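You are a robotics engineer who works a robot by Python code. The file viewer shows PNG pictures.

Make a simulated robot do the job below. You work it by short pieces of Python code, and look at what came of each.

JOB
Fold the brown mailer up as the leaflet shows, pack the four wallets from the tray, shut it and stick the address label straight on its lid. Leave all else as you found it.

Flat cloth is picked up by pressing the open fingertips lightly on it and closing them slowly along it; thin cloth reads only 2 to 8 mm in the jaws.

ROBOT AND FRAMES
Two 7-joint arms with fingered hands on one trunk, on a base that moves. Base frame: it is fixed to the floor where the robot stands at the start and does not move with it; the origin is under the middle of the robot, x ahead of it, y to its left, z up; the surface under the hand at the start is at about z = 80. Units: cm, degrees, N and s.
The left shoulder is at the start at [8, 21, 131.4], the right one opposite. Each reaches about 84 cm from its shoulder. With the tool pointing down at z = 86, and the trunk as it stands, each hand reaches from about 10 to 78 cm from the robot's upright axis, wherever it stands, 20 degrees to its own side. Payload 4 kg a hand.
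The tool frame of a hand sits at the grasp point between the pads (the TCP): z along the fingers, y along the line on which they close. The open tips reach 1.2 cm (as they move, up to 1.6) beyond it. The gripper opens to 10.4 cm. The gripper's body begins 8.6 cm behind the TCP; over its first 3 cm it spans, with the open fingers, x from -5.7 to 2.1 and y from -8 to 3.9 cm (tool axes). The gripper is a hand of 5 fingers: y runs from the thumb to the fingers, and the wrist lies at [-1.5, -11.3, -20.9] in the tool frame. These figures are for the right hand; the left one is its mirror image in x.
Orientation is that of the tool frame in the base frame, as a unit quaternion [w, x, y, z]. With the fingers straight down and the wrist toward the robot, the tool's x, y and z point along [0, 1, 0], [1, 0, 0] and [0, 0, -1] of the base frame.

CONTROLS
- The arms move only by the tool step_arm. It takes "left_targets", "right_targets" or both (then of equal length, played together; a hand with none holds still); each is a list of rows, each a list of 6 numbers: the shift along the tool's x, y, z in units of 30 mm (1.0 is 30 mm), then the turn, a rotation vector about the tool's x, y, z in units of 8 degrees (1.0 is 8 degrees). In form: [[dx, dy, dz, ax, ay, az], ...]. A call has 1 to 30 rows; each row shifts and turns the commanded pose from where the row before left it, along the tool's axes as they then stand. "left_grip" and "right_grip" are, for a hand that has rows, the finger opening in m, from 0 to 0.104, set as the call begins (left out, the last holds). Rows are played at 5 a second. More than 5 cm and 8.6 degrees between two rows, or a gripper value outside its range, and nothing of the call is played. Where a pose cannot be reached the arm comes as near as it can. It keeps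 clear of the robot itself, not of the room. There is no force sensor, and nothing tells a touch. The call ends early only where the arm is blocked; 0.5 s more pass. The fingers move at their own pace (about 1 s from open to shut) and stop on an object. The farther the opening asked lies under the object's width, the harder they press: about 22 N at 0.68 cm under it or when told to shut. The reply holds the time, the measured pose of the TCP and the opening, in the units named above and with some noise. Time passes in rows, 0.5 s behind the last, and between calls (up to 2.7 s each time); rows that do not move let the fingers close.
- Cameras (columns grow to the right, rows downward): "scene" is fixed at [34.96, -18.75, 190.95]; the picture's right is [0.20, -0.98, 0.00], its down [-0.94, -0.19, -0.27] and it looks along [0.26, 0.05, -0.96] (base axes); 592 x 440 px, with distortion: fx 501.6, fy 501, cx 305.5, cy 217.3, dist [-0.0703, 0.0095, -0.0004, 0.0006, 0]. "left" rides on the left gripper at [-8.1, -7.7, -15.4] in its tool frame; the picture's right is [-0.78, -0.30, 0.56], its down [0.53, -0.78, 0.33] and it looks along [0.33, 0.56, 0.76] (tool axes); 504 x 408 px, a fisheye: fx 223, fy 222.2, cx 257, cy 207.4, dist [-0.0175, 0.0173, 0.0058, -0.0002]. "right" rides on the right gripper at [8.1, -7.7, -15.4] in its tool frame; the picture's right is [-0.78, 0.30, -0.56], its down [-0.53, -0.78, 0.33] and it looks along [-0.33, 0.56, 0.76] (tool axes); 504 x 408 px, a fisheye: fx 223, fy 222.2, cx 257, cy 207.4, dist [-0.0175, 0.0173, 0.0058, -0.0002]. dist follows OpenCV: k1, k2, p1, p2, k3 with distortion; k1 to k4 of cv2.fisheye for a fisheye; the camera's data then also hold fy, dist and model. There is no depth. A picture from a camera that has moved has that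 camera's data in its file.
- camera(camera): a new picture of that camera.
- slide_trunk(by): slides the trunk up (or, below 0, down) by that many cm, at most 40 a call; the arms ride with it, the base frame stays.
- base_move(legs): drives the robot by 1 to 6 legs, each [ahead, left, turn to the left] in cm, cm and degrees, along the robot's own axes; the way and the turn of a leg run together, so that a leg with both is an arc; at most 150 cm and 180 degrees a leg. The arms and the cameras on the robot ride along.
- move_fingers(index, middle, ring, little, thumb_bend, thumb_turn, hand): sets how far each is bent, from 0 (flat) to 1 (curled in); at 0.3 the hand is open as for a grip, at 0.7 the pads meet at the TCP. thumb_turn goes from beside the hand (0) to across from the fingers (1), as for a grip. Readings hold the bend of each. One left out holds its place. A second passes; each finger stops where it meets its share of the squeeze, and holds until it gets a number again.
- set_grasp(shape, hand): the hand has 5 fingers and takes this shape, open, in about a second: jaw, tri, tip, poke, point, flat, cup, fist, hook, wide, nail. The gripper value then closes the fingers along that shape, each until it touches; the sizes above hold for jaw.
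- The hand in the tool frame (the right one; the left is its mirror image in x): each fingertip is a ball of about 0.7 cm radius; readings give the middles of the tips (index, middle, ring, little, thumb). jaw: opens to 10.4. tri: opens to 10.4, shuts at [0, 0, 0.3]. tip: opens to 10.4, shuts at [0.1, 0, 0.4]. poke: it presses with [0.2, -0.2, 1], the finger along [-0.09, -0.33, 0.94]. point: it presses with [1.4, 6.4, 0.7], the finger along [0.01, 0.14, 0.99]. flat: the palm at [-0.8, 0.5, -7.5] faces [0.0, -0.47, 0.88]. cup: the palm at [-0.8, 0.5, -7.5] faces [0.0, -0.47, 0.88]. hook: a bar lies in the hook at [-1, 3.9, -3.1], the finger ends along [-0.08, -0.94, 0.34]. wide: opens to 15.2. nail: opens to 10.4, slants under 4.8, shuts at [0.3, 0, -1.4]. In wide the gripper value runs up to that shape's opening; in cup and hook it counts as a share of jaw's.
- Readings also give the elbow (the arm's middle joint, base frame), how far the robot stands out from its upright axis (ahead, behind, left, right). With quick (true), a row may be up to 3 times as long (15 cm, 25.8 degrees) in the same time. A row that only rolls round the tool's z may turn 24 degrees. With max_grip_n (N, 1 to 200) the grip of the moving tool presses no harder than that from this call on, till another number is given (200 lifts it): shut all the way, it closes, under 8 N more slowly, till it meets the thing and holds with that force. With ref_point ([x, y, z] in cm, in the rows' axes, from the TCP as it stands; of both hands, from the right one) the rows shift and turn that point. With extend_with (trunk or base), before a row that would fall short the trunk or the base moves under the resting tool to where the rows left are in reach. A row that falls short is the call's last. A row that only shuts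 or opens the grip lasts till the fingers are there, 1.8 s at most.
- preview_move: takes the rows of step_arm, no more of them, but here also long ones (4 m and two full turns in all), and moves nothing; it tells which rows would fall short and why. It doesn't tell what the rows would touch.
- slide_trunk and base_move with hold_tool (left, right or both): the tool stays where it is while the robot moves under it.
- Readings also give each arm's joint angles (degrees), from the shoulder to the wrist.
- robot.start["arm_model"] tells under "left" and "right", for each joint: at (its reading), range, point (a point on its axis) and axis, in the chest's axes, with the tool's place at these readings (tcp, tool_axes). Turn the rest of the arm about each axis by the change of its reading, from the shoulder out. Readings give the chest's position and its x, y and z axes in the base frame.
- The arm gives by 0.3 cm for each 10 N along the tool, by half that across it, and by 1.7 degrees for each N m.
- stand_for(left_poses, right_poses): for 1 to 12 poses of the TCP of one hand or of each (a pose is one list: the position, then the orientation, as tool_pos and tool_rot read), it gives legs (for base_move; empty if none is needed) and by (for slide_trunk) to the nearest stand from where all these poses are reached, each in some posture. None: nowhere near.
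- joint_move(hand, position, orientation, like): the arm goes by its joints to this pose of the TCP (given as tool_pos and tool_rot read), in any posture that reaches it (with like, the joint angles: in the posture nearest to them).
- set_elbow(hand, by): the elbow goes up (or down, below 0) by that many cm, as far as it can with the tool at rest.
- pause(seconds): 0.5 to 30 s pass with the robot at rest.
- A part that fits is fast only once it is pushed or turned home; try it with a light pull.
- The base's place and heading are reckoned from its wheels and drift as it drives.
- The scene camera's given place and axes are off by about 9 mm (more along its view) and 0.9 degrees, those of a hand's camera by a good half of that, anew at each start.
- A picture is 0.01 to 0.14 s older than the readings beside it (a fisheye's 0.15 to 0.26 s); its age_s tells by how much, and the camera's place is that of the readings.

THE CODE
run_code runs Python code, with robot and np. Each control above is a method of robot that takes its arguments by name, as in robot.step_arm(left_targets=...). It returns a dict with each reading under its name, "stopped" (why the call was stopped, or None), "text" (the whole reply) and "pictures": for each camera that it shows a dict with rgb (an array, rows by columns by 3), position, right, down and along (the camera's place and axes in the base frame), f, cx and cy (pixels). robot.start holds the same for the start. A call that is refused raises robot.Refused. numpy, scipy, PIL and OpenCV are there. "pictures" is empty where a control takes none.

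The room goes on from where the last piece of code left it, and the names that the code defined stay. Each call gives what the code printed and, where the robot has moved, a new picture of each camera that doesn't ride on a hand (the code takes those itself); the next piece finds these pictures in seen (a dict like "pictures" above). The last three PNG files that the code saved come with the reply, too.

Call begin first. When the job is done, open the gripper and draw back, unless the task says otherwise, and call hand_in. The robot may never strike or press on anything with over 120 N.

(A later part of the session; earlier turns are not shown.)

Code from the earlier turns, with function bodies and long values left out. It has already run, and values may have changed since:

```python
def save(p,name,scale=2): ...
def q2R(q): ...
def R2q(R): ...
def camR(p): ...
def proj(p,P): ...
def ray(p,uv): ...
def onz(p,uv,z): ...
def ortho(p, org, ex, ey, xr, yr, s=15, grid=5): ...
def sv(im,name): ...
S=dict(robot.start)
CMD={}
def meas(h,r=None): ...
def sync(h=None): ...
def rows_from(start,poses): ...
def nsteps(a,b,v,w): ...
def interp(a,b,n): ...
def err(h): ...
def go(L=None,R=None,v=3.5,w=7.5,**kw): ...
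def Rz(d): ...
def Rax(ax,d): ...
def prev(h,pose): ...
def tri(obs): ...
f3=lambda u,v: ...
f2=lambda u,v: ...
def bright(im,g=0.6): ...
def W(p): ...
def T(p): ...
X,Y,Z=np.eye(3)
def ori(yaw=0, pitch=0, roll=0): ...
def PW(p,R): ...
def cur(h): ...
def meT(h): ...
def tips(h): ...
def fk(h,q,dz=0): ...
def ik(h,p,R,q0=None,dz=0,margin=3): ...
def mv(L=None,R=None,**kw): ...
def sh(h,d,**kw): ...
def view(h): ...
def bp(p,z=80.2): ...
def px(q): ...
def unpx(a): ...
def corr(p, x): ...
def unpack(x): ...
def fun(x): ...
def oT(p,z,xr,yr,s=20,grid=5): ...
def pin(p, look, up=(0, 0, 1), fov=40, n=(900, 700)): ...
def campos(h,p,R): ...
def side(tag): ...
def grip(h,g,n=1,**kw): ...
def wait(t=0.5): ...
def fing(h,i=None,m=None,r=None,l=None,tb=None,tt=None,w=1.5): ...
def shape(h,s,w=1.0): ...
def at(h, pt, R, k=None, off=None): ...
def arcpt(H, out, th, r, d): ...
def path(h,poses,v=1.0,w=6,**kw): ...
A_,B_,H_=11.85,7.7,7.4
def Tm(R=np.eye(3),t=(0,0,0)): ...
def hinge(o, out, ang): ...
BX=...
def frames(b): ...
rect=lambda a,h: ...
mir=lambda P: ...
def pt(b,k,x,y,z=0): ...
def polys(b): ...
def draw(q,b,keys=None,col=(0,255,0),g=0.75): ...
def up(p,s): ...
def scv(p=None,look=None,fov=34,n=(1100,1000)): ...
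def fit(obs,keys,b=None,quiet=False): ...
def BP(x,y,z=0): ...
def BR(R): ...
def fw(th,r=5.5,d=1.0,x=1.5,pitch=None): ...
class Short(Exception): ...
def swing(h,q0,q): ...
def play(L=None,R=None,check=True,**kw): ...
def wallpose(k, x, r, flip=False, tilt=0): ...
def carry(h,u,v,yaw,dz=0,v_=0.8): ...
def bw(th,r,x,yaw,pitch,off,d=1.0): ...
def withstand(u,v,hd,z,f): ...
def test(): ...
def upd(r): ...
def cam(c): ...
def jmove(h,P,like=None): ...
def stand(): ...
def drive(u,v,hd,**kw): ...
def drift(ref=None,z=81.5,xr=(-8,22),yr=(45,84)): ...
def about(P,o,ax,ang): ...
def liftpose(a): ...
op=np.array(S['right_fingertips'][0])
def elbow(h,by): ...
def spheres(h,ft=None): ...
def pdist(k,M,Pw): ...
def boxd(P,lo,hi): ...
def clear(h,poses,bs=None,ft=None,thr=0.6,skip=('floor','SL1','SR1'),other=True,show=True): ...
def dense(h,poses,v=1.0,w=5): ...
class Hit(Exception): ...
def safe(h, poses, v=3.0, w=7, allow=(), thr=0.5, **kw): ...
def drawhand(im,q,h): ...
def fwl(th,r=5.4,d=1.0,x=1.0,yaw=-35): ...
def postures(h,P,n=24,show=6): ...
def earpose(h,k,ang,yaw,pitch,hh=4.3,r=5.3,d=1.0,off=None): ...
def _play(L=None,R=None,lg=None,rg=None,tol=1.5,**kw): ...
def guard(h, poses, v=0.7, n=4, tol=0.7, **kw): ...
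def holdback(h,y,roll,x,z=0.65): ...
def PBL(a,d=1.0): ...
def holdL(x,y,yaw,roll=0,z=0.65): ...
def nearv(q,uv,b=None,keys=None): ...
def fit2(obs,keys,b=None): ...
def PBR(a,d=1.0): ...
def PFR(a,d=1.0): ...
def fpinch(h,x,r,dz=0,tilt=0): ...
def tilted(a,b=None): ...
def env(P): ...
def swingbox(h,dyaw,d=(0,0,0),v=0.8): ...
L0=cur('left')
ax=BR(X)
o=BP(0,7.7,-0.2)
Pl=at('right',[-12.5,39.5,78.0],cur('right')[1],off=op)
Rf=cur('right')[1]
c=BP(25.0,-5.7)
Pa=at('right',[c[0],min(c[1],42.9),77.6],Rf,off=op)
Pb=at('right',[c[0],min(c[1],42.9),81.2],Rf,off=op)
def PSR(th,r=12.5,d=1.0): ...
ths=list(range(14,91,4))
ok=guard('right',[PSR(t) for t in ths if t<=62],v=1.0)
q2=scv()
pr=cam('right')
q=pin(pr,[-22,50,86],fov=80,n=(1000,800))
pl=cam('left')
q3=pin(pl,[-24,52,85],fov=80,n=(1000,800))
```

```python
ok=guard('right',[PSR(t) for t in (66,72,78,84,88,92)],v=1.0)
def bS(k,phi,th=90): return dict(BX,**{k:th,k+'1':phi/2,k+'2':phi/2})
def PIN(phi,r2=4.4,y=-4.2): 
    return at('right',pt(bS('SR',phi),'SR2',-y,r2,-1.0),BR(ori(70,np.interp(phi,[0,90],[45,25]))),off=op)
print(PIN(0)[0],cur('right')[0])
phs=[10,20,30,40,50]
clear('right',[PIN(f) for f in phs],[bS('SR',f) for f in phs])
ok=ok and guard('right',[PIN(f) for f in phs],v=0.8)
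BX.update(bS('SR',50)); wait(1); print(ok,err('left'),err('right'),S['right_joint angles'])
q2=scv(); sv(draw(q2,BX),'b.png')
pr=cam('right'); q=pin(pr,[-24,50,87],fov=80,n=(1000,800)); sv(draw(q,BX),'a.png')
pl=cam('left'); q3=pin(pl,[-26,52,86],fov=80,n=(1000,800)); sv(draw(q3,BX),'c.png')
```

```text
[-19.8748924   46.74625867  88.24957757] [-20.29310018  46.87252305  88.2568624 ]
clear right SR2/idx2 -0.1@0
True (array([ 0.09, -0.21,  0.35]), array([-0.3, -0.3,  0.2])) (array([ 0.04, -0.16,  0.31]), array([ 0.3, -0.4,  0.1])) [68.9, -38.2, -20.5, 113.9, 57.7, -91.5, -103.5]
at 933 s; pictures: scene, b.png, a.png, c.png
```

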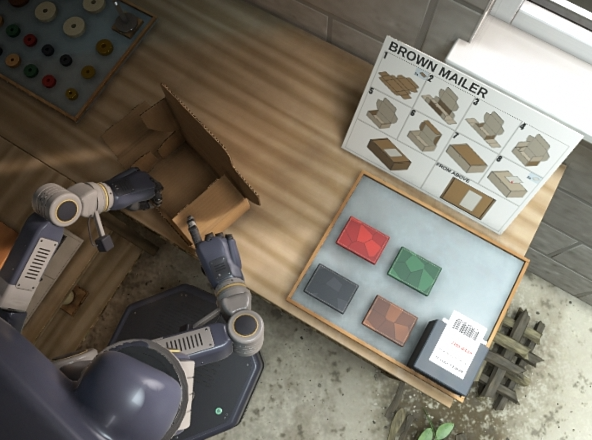

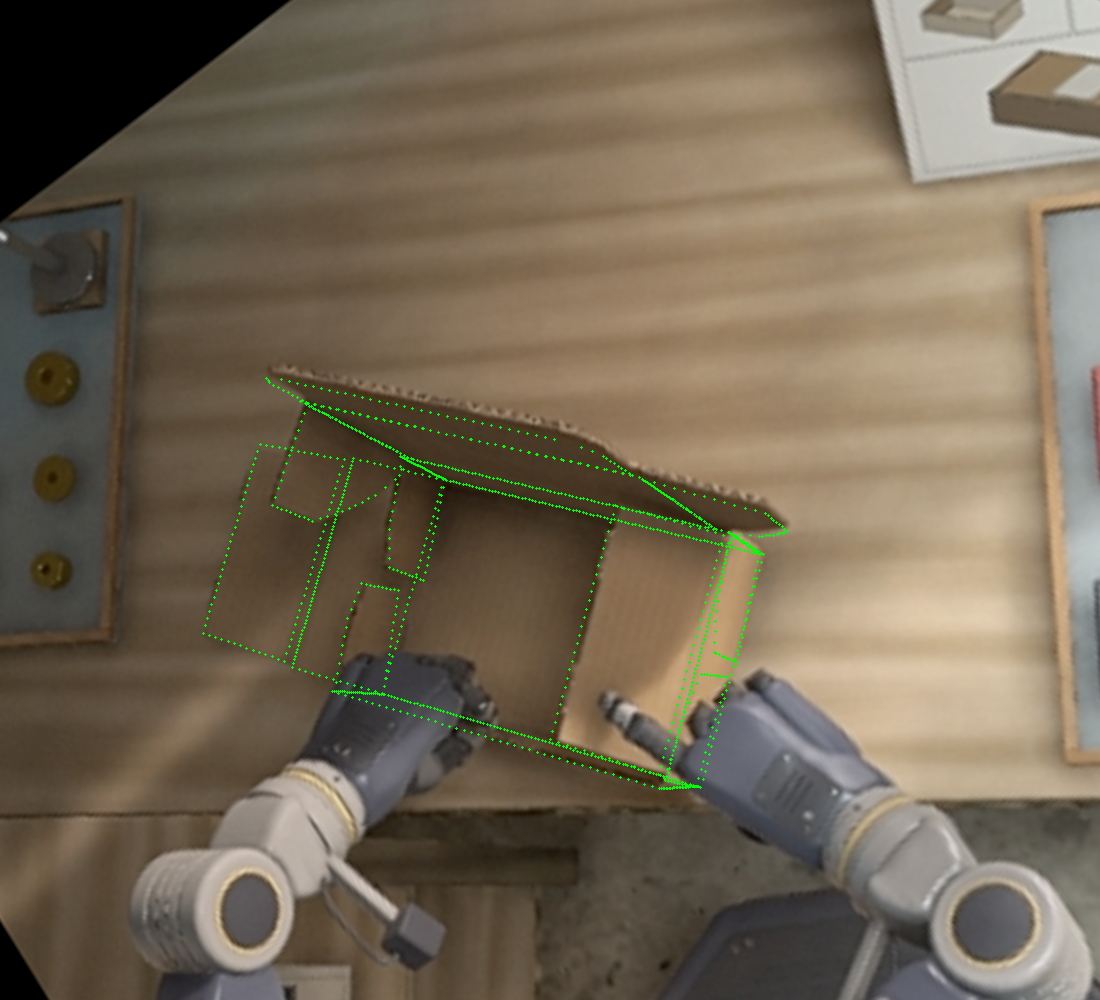

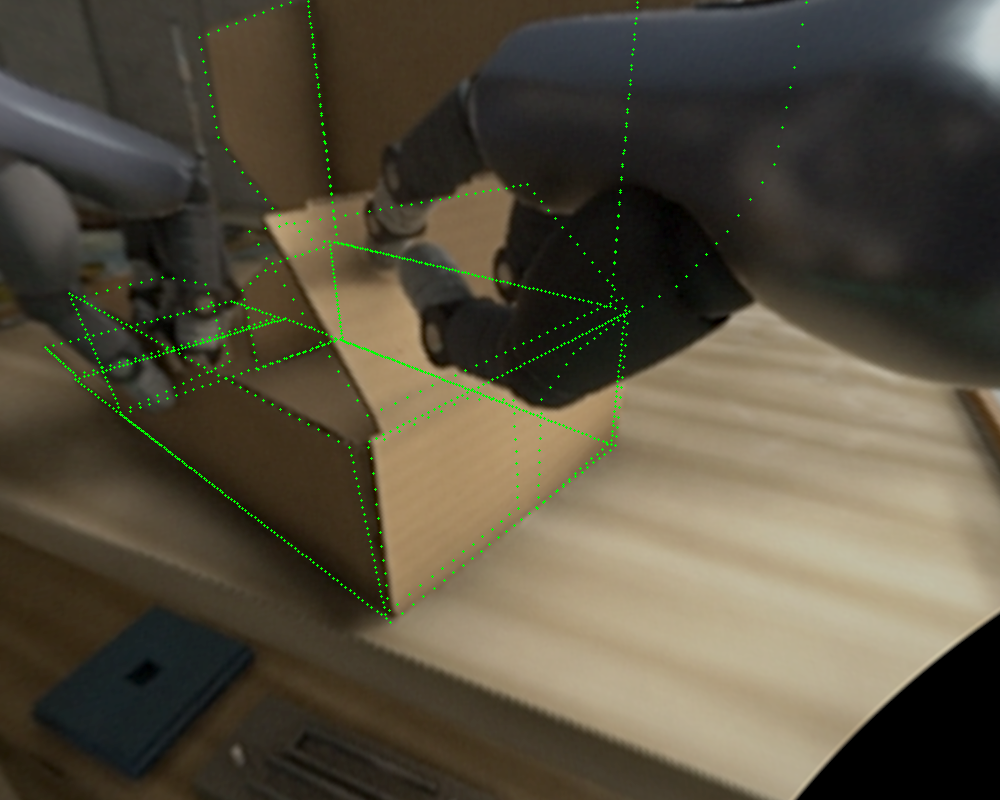

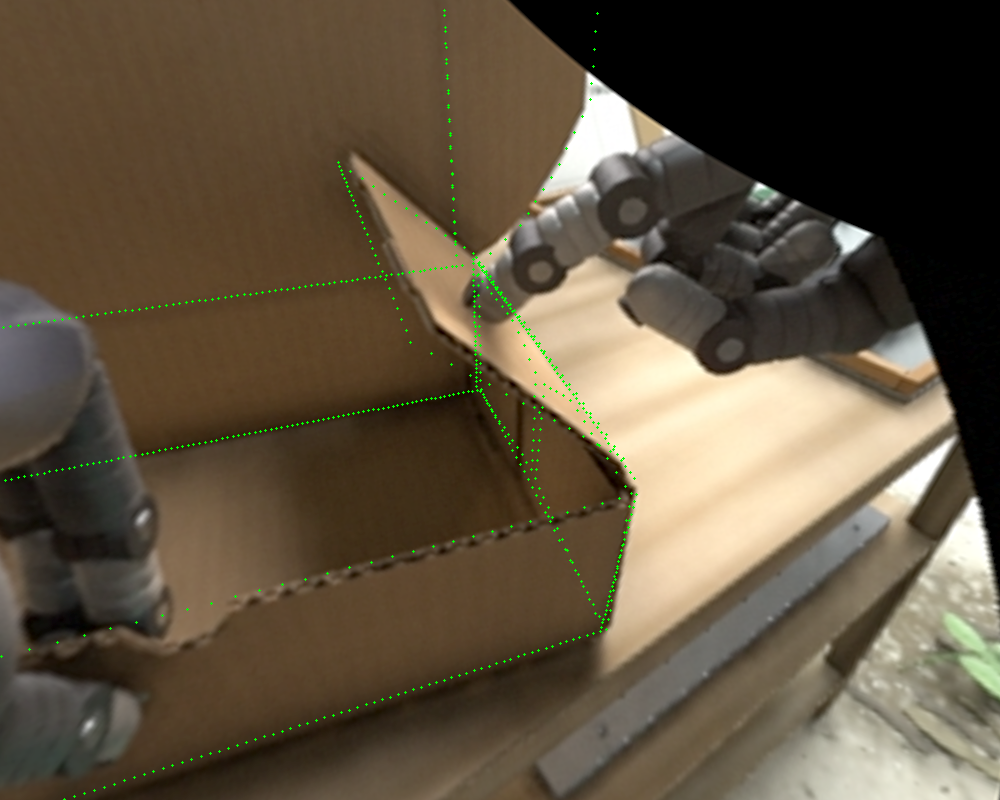

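```python
wait(1.5)
path('right',[PIN(f) for f in (35,20,5)]+[PSR(t) for t in (84,76,68,60,52)],v=1.3)
BX.update(bS('SR',20,65))
p,R=cur('right'); mv(R=(p+BR(np.array([3,1,4])),BR(ori(85,35))),v=2)
shape('right','jaw',0); grip('right',0.05); wait(2)
print(S['right_fingertips'],S['right_joint angles'])
q2=scv(); sv(draw(q2,BX),'b.png')
pr=cam('right'); q=pin(pr,[-22,52,87],fov=80,n=(1000,800)); sv(draw(q,BX),'a.png')
pl=cam('left'); q3=pin(pl,[-24,52,86],fov=80,n=(1000,800)); sv(draw(q3,BX),'c.png')
```

```text
[[0.59, 3.2, 0.4], [-1.14, 3.18, 0.31], [-2.68, 3.31, 0.03], [-4.27, 3.41, -1.24], [0.1, -3.19, 0.31]] [26.9, -12.7, 28.9, 101.6, 76.3, -115.1, -98.2]
at 944 s; pictures: scene, b.png, a.png, c.png
```

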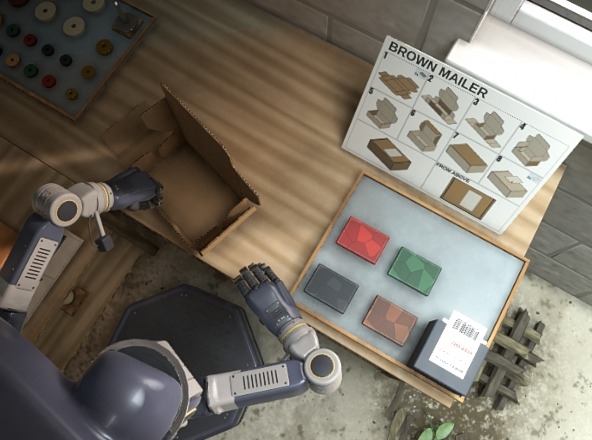

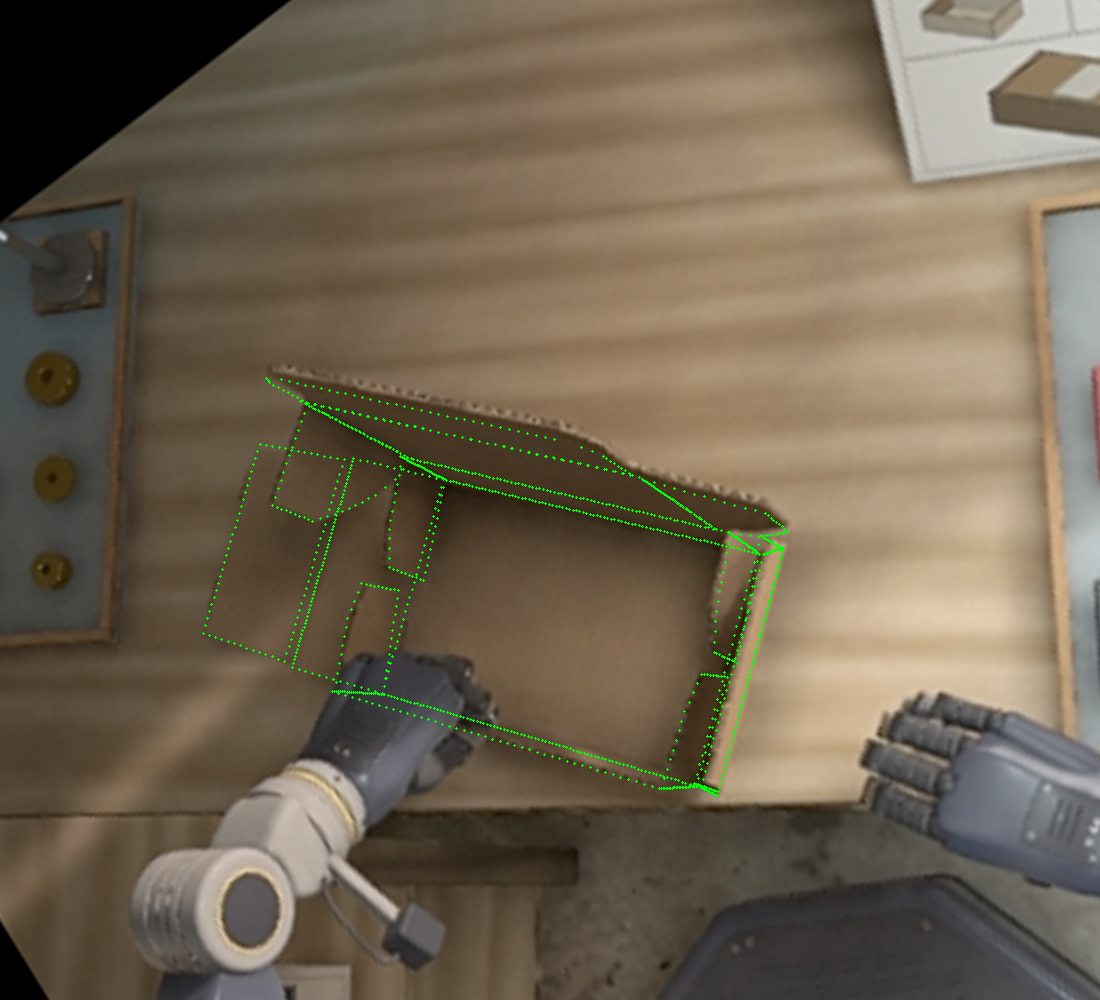

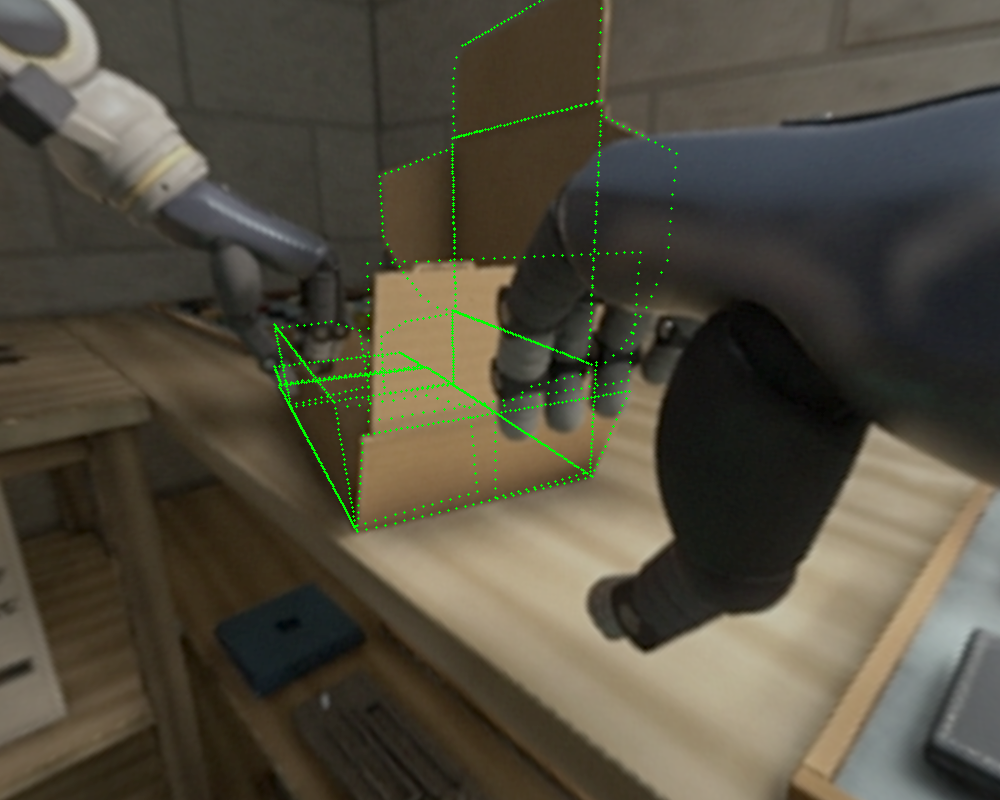

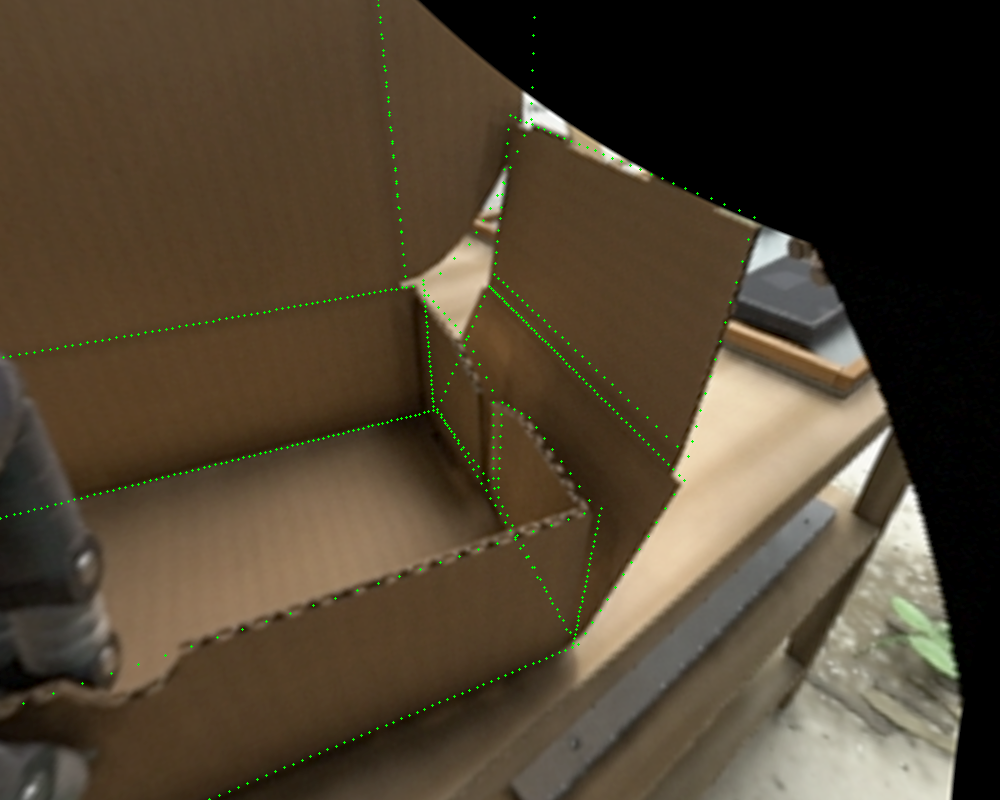

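```python
def jawft(h,w):
    s=1 if h=='right' else -1; a=w/2+0.7
    return np.array([[0.6*s,a,0.38],[-1.1*s,a,0.35],[-2.7*s,a+0.1,0.0],[-4.25*s,a+0.2,-1.25],[0,-a,0.3]])
def rollpose(h,th,phi,w,pit,r2=4.5,y=0.3,d=1.0):
    k='SR' if h=='right' else 'SL'; s=1 if h=='right' else -1
    return at(h,pt(bS(k,phi,th),k+'2',-y*s,r2,-d),BR(ori(90*s,pit)),off=jawft(h,w)[1])
def toB(p): return Rz(-BX['yaw'])@(np.asarray(p)-BP(0,0,0))
seq=[(65,17,5,35),(75,17,5,35),(85,17,5,34),(90,25,5,32),(90,45,5,26),(90,65,5,20),(90,80,5,17),(90,95,5,14),(90,112,5,12),(90,124,4.8,8),(90,136,4.2,4),(90,148,3.5,2),(90,160,2.8,0),(90,170,2.1,0),(90,180,1.3,0)]
for th,phi,w,pit in seq:
    P=rollpose('right',th,phi,w,pit); ft=jawft('right',w)
    q_,e_,_=ik('right',*P)
    print((th,phi,w,pit),'thumb',(toB(P[0]+P[1]@ft[4])-[A_,0,0]).round(2),q_.round(0),round(e_,2),end=' '); clear('right',P,bS('SR',phi,th),ft=ft,thr=0.5)
L=[PW(*P) for P in dense('right',[rollpose('right',65,17,5,35,d=3)]+[rollpose('right',*s) for s in seq],2.5,7)]
print(len(L)); print(robot.preview_move(right_targets=rows_from(CMD['right'],L[:30]))['text'][:600])
```

```text
(65, 17, 5, 35) thumb [10.22 -0.8   8.08] [  18.   -8.   18.  101.   75. -102.  -90.] 0.0 clear right SR2/idx2 0.0@0; SR2/mid2 -0.1@0; SR2/ring2 0.1@0
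(75, 17, 5, 35) thumb [ 8.11 -0.8   8.77] [ 16.  -8.  15. 103.  75. -98. -87.] 0.0 clear right SR2/idx2 0.0@0; SR2/mid2 0.0@0; SR2/ring2 0.2@0
(85, 17, 5, 34) thumb [ 5.98 -0.8   9.16] [ 14.  -8.  11. 105.  73. -94. -84.] 0.0 clear right SR2/idx2 -0.0@0; SR2/mid2 0.0@0; SR2/ring2 0.2@0
(90, 25, 5, 32) thumb [ 4.3  -0.8   9.25] [ 12.  -8.   9. 106.  70. -90. -81.] 0.0 clear right SR2/idx2 -0.0@0; SR2/mid2 0.0@0; SR2/ring2 0.3@0
(90, 45, 5, 26) thumb [ 3.02 -0.8   9.19] [  9.  -7.   6. 108.  62. -87. -75.] 0.0 clear right SR2/idx2 -0.0@0; SR2/mid2 0.0@0; SR2/ring2 0.3@0
(90, 65, 5, 20) thumb [ 1.99 -0.8   8.67] [  5.  -5.   4. 109.  55. -85. -70.] 0.0 clear right SR2/idx2 -0.0@0; SR2/mid2 0.0@0; SR2/ring2 0.4@0
(90, 80, 5, 17) thumb [ 1.41 -0.8   7.89] [  3.  -4.   2. 108.  51. -84. -67.] 0.0 clear right SR/thumb2 0.5@0; SR2/idx2 -0.0@0; SR2/mid2 0.0@0; SR2/ring2 0.4@0
(90, 95, 5, 14) thumb [ 1.12 -0.8   6.99] [  2.  -3.   1. 107.  47. -83. -66.] 0.0 clear right FR/thumb2 0.4@0; SR/thumb2 0.1@0; SR2/idx2 -0.0@0; SR2/mid2 0.0@0; SR2/ring2 0.4@0
(90, 112, 5, 12) thumb [ 1.13 -0.8   5.76] [  1.  -3.   0. 106.  45. -82. -66.] 0.0 clear right FR/thumb2 0.1@0; SR/thumb2 0.1@0; SR2/idx2 -0.0@0; SR2/mid2 0.0@0; SR2/ring2 0.4@0
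(90, 124, 4.8, 8) thumb [ 1.22 -0.8   5.24] [ -1.  -2.  -0. 105.  40. -83. -63.] 0.0 clear right FR/thumb2 0.2@0; SR/thumb2 0.2@0; SR2/idx2 -0.0@0; SR2/mid2 0.0@0; SR2/ring2 0.3@0
(90, 136, 4.2, 4) thumb [ 1.08 -0.8   4.79] [ -2.  -1.  -1. 104.  36. -83. -60.] 0.0 clear right FR/thumb2 0.0@0; SR/thumb2 0.0@0; SR2/idx2 0.0@0; SR2/mid2 0.0@0; SR2/ring2 0.3@0
(90, 148, 3.5, 2) thumb [ 0.97 -0.8   4.19] [ -3.  -1.  -1. 104.  34. -84. -60.] 0.0 clear right FR/thumb2 -0.1@0; SR/thumb2 -0.1@0; SR2/idx2 0.0@0; SR2/mid2 0.0@0; SR2/ring2 0.3@0
(90, 160, 2.8, 0) thumb [ 1.01 -0.8   3.69] [ -3.  -0.  -2. 103.  32. -84. -59.] 0.0 clear right FR/thumb2 -0.0@0; SR/thumb2 -0.0@0; SR2/idx2 0.0@0; SR2/mid2 0.0@0; SR2/ring2 0.2@0
(90, 170, 2.1, 0) thumb [ 1.02 -0.8   3.25] [ -3.  -1.  -2. 103.  32. -84. -60.] 0.0 clear right FR/thumb2 -0.0@0; SR/thumb2 -0.0@0; SR2/idx2 0.0@0; SR2/lit2 0.5@0; SR2/mid2 0.0@0; SR2/ring2 0.2@0
(90, 180, 1.3, 0) thumb [ 0.98 -0.8   2.95] [ -2.  -1.  -1. 103.  32. -83. -61.] 0.0 clear right FR/thumb2 -0.1@0; SR/thumb2 -0.1@0; SR2/idx2 0.0@0; SR2/lit2 0.2@0; SR2/mid2 0.0@0; SR2/ring2 0.1@0
18
every row is in reach
right fingertips at the last pose, as now bent (base frame): [[58.5, 9.4, 83.0], [59.9, 8.4, 83.0], [61.3, 7.6, 83.4], [62.7, 6.7, 84.6], [55.4, 3.8, 83.1]]
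at 944 s; pictures: scene
```

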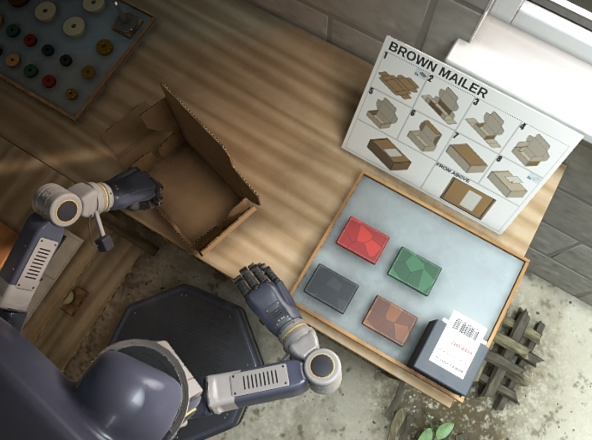

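```python
grip('right',0.056); wait(1)
seq1=[(65,17,5.6,35),(75,17,5.6,35),(85,17,5.6,34),(90,25,5.6,32),(90,35,5.6,29),(90,45,5.6,26),(90,55,5.6,23),(90,65,5.6,20),(90,80,5.6,17),(90,95,5.6,14),(90,112,5.6,12)]
safe('right',[rollpose('right',65,17,5.6,35,d=3)],v=2)
ok=guard('right',[rollpose('right',*s) for s in seq1],v=0.8)
BX.update(bS('SR',112)); wait(0.5); print(ok,err('left'),err('right'),S['right_joint angles'],S['right_fingertips'])
q2=scv(); sv(draw(q2,BX),'b.png')
pr=cam('right'); q=pin(pr,[-26,52,85],fov=80,n=(1000,800)); sv(draw(q,BX),'a.png')
pl=cam('left'); q3=pin(pl,[-26,52,85],fov=70,n=(1000,800)); sv(draw(q3,BX),'c.png')
```

```text
True (array([-0.03, -0.25,  0.47]), array([-0.2, -0.1,  0.2])) (array([-0.01,  0.02,  0.14]), array([-0.1, -0.1, -0. ])) [3.3, -4.0, -1.2, 106.5, 45.0, -82.4, -66.3] [[0.54, 3.51, 0.35], [-1.09, 3.52, 0.41], [-2.64, 3.57, 0.05], [-4.22, 3.71, -1.25], [-0.06, -3.61, 0.28]]
at 955 s; pictures: scene, b.png, a.png, c.png
```

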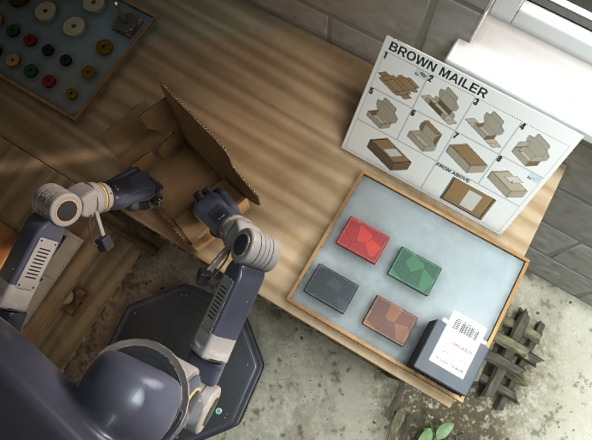

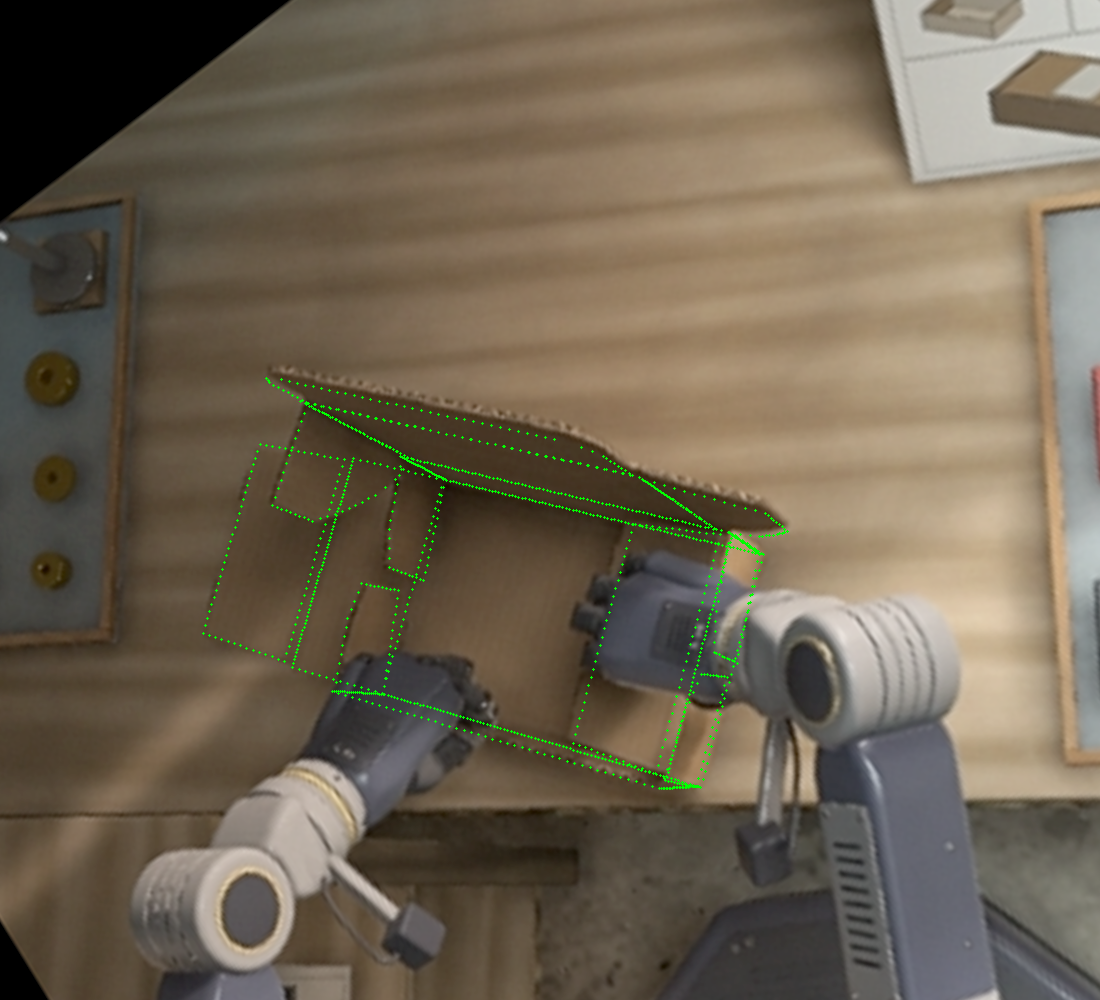

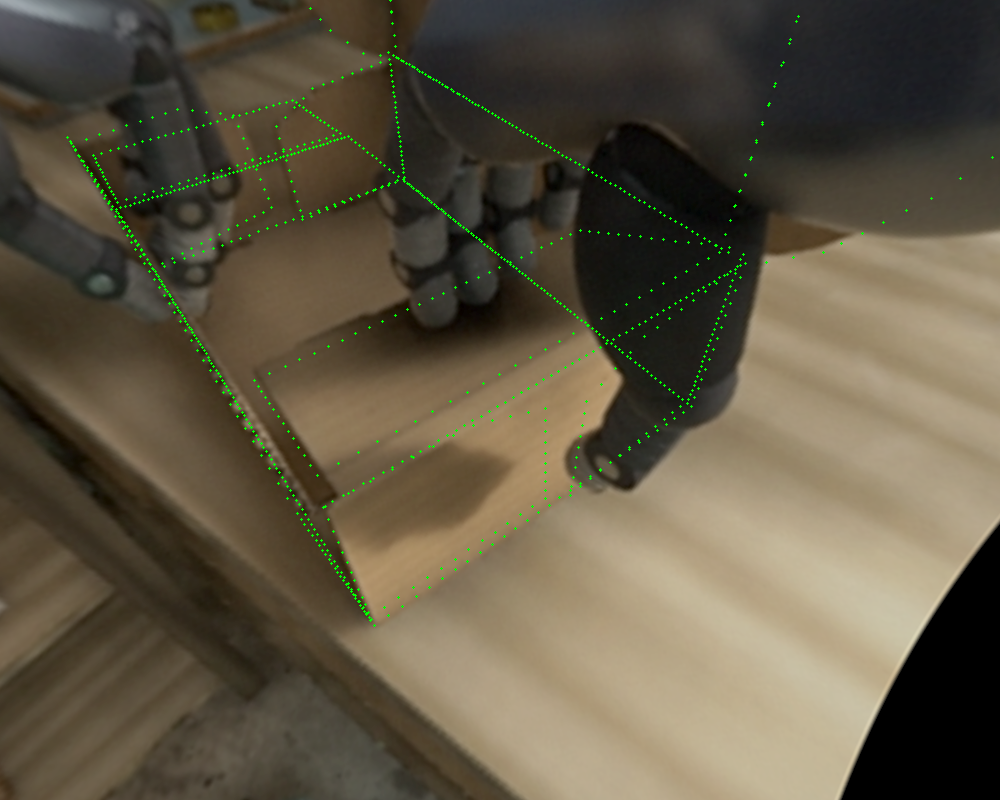

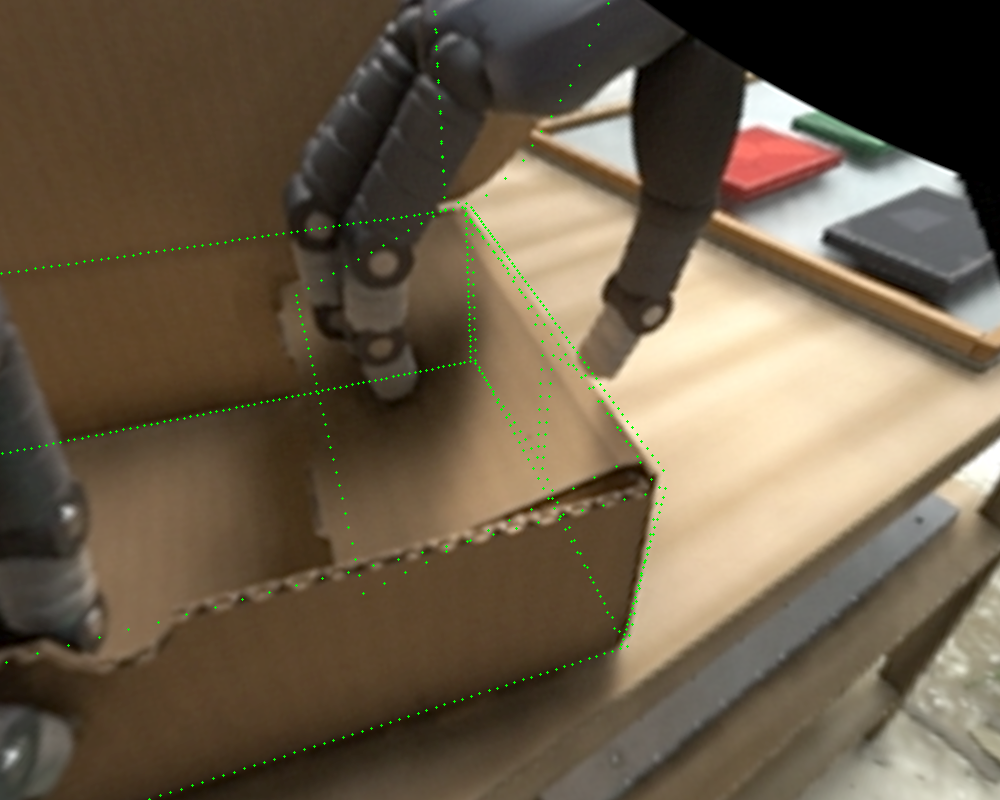

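```python
def rollsteps(h,seq):
    for s in seq:
        P=rollpose(h,*s); a=CMD[h]; L=interp(a,PW(*P),3)
        play(**{h[0].upper():L},**{h[0]+'g':s[2]/100}); e=err(h)
        print(s,e,np.round(np.array(S[h+'_fingertips'])[:,1],2))
        if np.linalg.norm(e[0])>0.7: return False
    return True
ok=rollsteps('right',[(90,124,5.1,8),(90,134,4.5,4),(90,143,4.0,2),(90,151,3.5,1),(90,158,3.0,0),(90,165,2.5,0)])
BX.update(bS('SR',165)); wait(0.5); print(ok,err('left'))
pr=cam('right'); q=pin(pr,[-26,52,83],fov=70,n=(1000,800)); sv(draw(q,BX,keys=['SR','SR2']),'a.png')
pl=cam('left'); q3=pin(pl,[-26,53,83],fov=55,n=(1000,800)); sv(draw(q3,BX,keys=['SR','SR2']),'c.png')
```

```text
(90, 124, 5.1, 8) (array([ 0.06, -0.03,  0.04]), array([ 0. , -0.1,  0.1])) [ 3.26  3.32  3.32  3.45 -3.42]
(90, 134, 4.5, 4) (array([ 0.19, -0.1 , -0.01]), array([ 0.3, -0.1,  0.1])) [ 2.95  3.13  2.99  3.16 -2.99]
(90, 143, 4.0, 2) (array([0.17, 0.  , 0.14]), array([-0.1, -0.1,  0.1])) [ 2.72  2.84  2.77  3.01 -2.81]
(90, 151, 3.5, 1) (array([ 0.11, -0.05,  0.16]), array([ 0.2, -0.1,  0.2])) [ 2.49  2.48  2.67  2.69 -2.63]
(90, 158, 3.0, 0) (array([0.1 , 0.21, 0.15]), array([-0.1,  0.1,  0.2])) [ 2.09  2.1   1.96  1.91 -1.76]
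(90, 165, 2.5, 0) (array([0.21, 0.08, 0.22]), array([ 0. , -0. ,  0.2])) [ 1.94  1.92  1.86  1.58 -1.7 ]
True (array([ 0.08, -0.2 ,  0.46]), array([-0.3, -0.2,  0.3]))
at 962 s; pictures: scene, a.png, c.png
```

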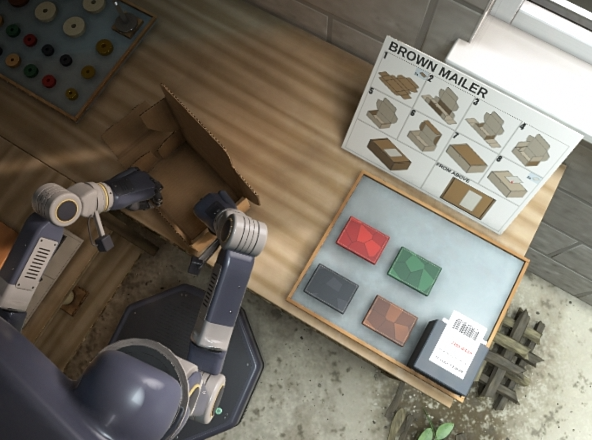

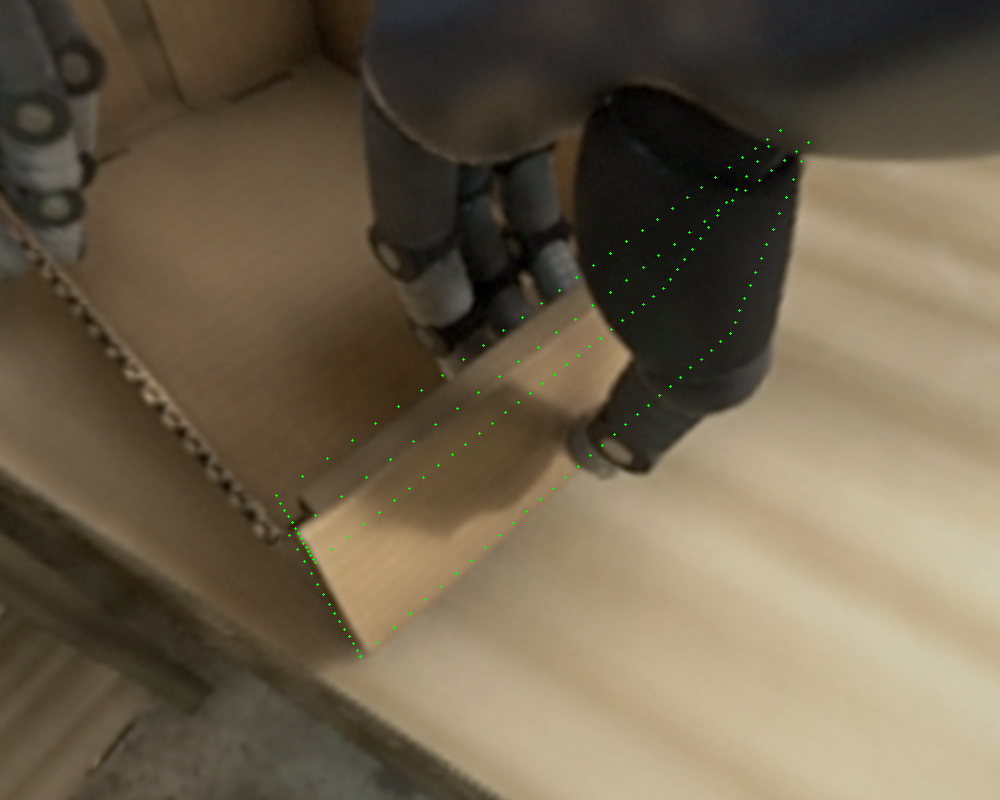

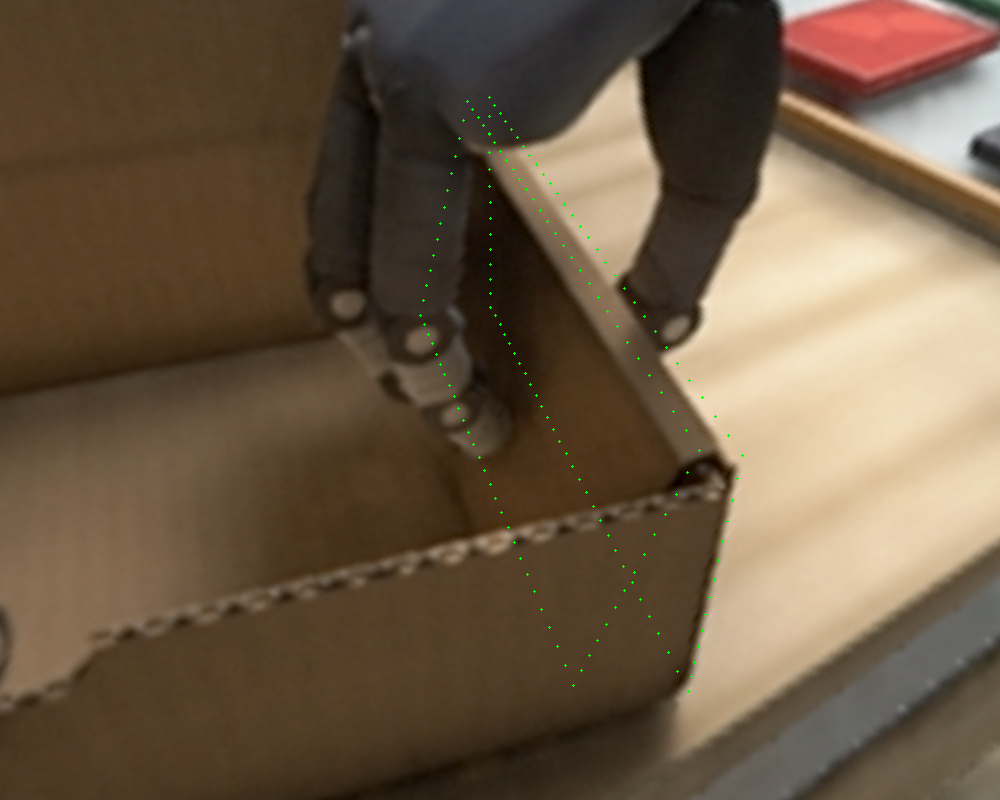

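```python
def squeeze(h,ws,X0,z=3.0,y=-0.8):
    s=1 if h=='right' else -1
    for w in ws:
        P=(BP(s*(A_+X0-w/2),y,z),BR(ori(90*s,0))); L=interp(CMD[h],PW(*P),4)
        play(**{h[0].upper():L},**{h[0]+'g':max(w,0)/100}); ft=np.array(S[h+'_fingertips'])
        print(w,err(h),ft[:,1].round(2),'gap',round(ft[1,1]-ft[4,1]-1.4,2))
squeeze('right',[2.0,1.5,1.1],0.15,z=3.2)
grip('right',0.003,n=3); wait(1.5); ft=np.array(S['right_fingertips']); print(ft[:,1],'gap',ft[1,1]-ft[4,1]-1.4,err('right'),err('left'))
pl=cam('left'); q3=pin(pl,[-26,53,83],fov=55,n=(1000,800)); sv(bright(q3['rgb'],0.7),'c.png')
grip('right',0.04); wait(1.5)
pl=cam('left'); q3=pin(pl,[-26,53,83],fov=55,n=(1000,800)); sv(draw(q3,bS('SR',180),keys=['SR','SR2']),'a.png')
```

```text
2.0 (array([0.1 , 0.12, 0.49]), array([ 0. , -0.3,  0.3])) [ 1.83  1.86  1.69  1.56 -1.57] gap 2.03
1.5 (array([0.29, 0.28, 0.51]), array([ 0.1, -0.4,  0.3])) [ 1.78  1.86  1.69  1.56 -1.48] gap 1.94
1.1 (array([0.36, 0.4 , 0.52]), array([ 0.4, -0.4,  0.4])) [ 1.78  1.86  1.69  1.56 -1.48] gap 1.94
[ 1.78  1.86  1.69  1.56 -1.29] gap 1.7500000000000004 (array([0.36, 0.39, 0.52]), array([ 0.4, -0.4,  0.4])) (array([ 0.04, -0.2 ,  0.45]), array([-0.3, -0.2,  0.3]))
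at 971 s; pictures: scene, c.png, a.png
```

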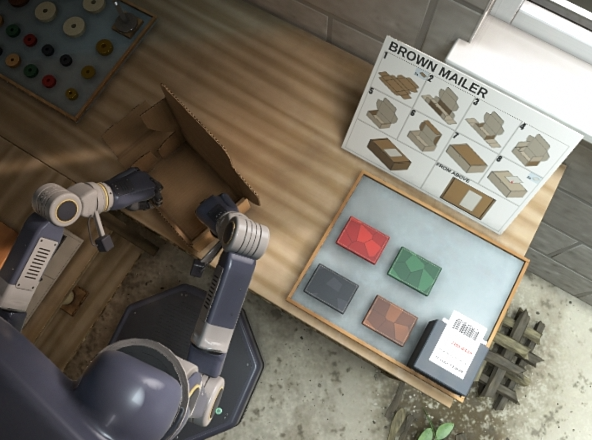

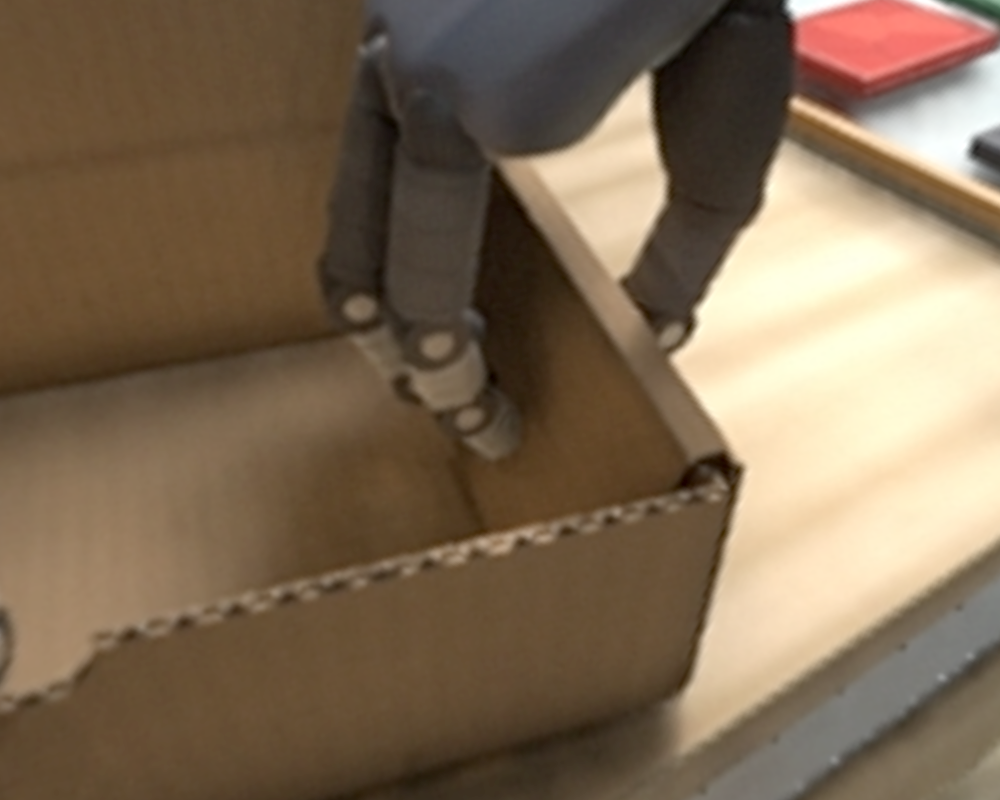

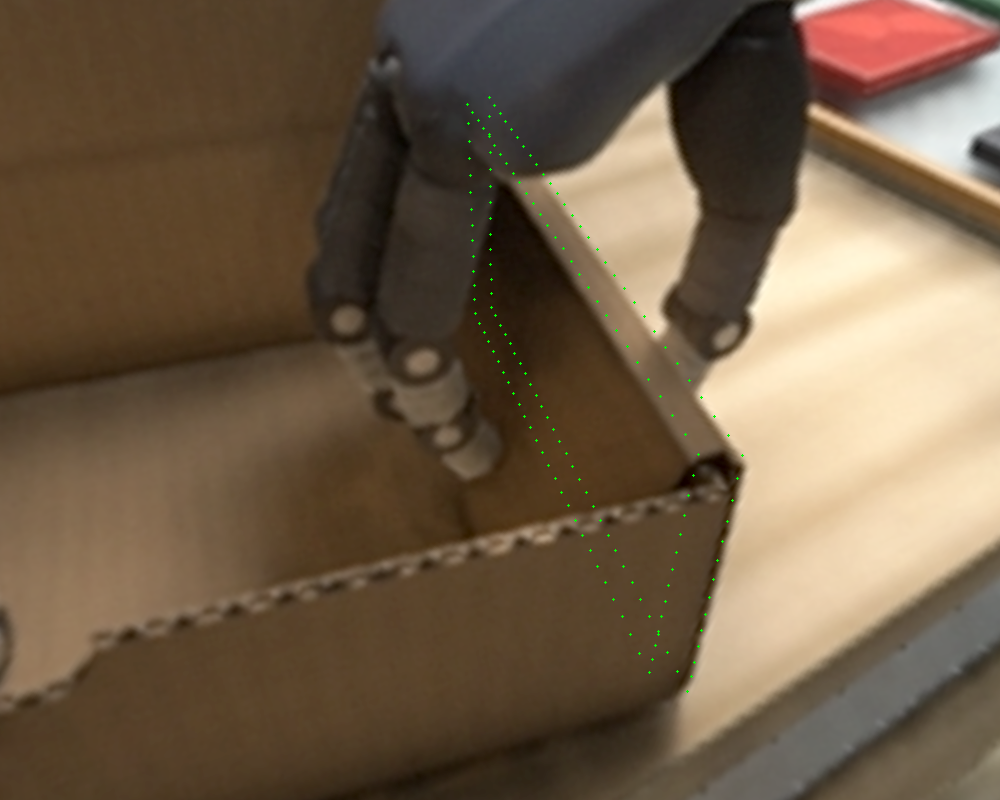

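```python
for uv in [(463,495),(470,533)]:
    P=onz(q3,uv,80.05); print(P, (toB(T(P))-[A_,0,0]).round(2), (toB(P)-[A_,0,0]).round(2))
print(err('right'),[(toB(t)-[A_,0,0]).round(2) for t in tips('right')])
q4=pin(pl,BP(11,-7.4,6.5),fov=16,n=(900,800)); sv(bright(q4['rgb'],0.6),'c.png')
pr=cam('right'); q=pin(pr,BP(11,-6,6),fov=35,n=(1000,800)); sv(bright(q['rgb'],0.6),'a.png')
```

```text
[59.06406005  8.26414999 80.05      ] [-3.22 -0.45  0.  ] [ 92.26 -18.46   0.  ]
[58.07282475  9.2092535  80.05      ] [-3.4 -1.8  0. ] [ 91.04 -17.84   0.  ]
(array([0.05, 0.1 , 0.17]), array([-0.1,  0.3,  0.1])) [array([-3.22, -1.29,  3.03]), array([-3.24,  0.23,  2.93]), array([-3.4 ,  1.94,  3.31]), array([-3.52,  3.49,  4.47]), array([ 2.3 , -0.77,  3.02])]
at 971 s; pictures: c.png, a.png
```

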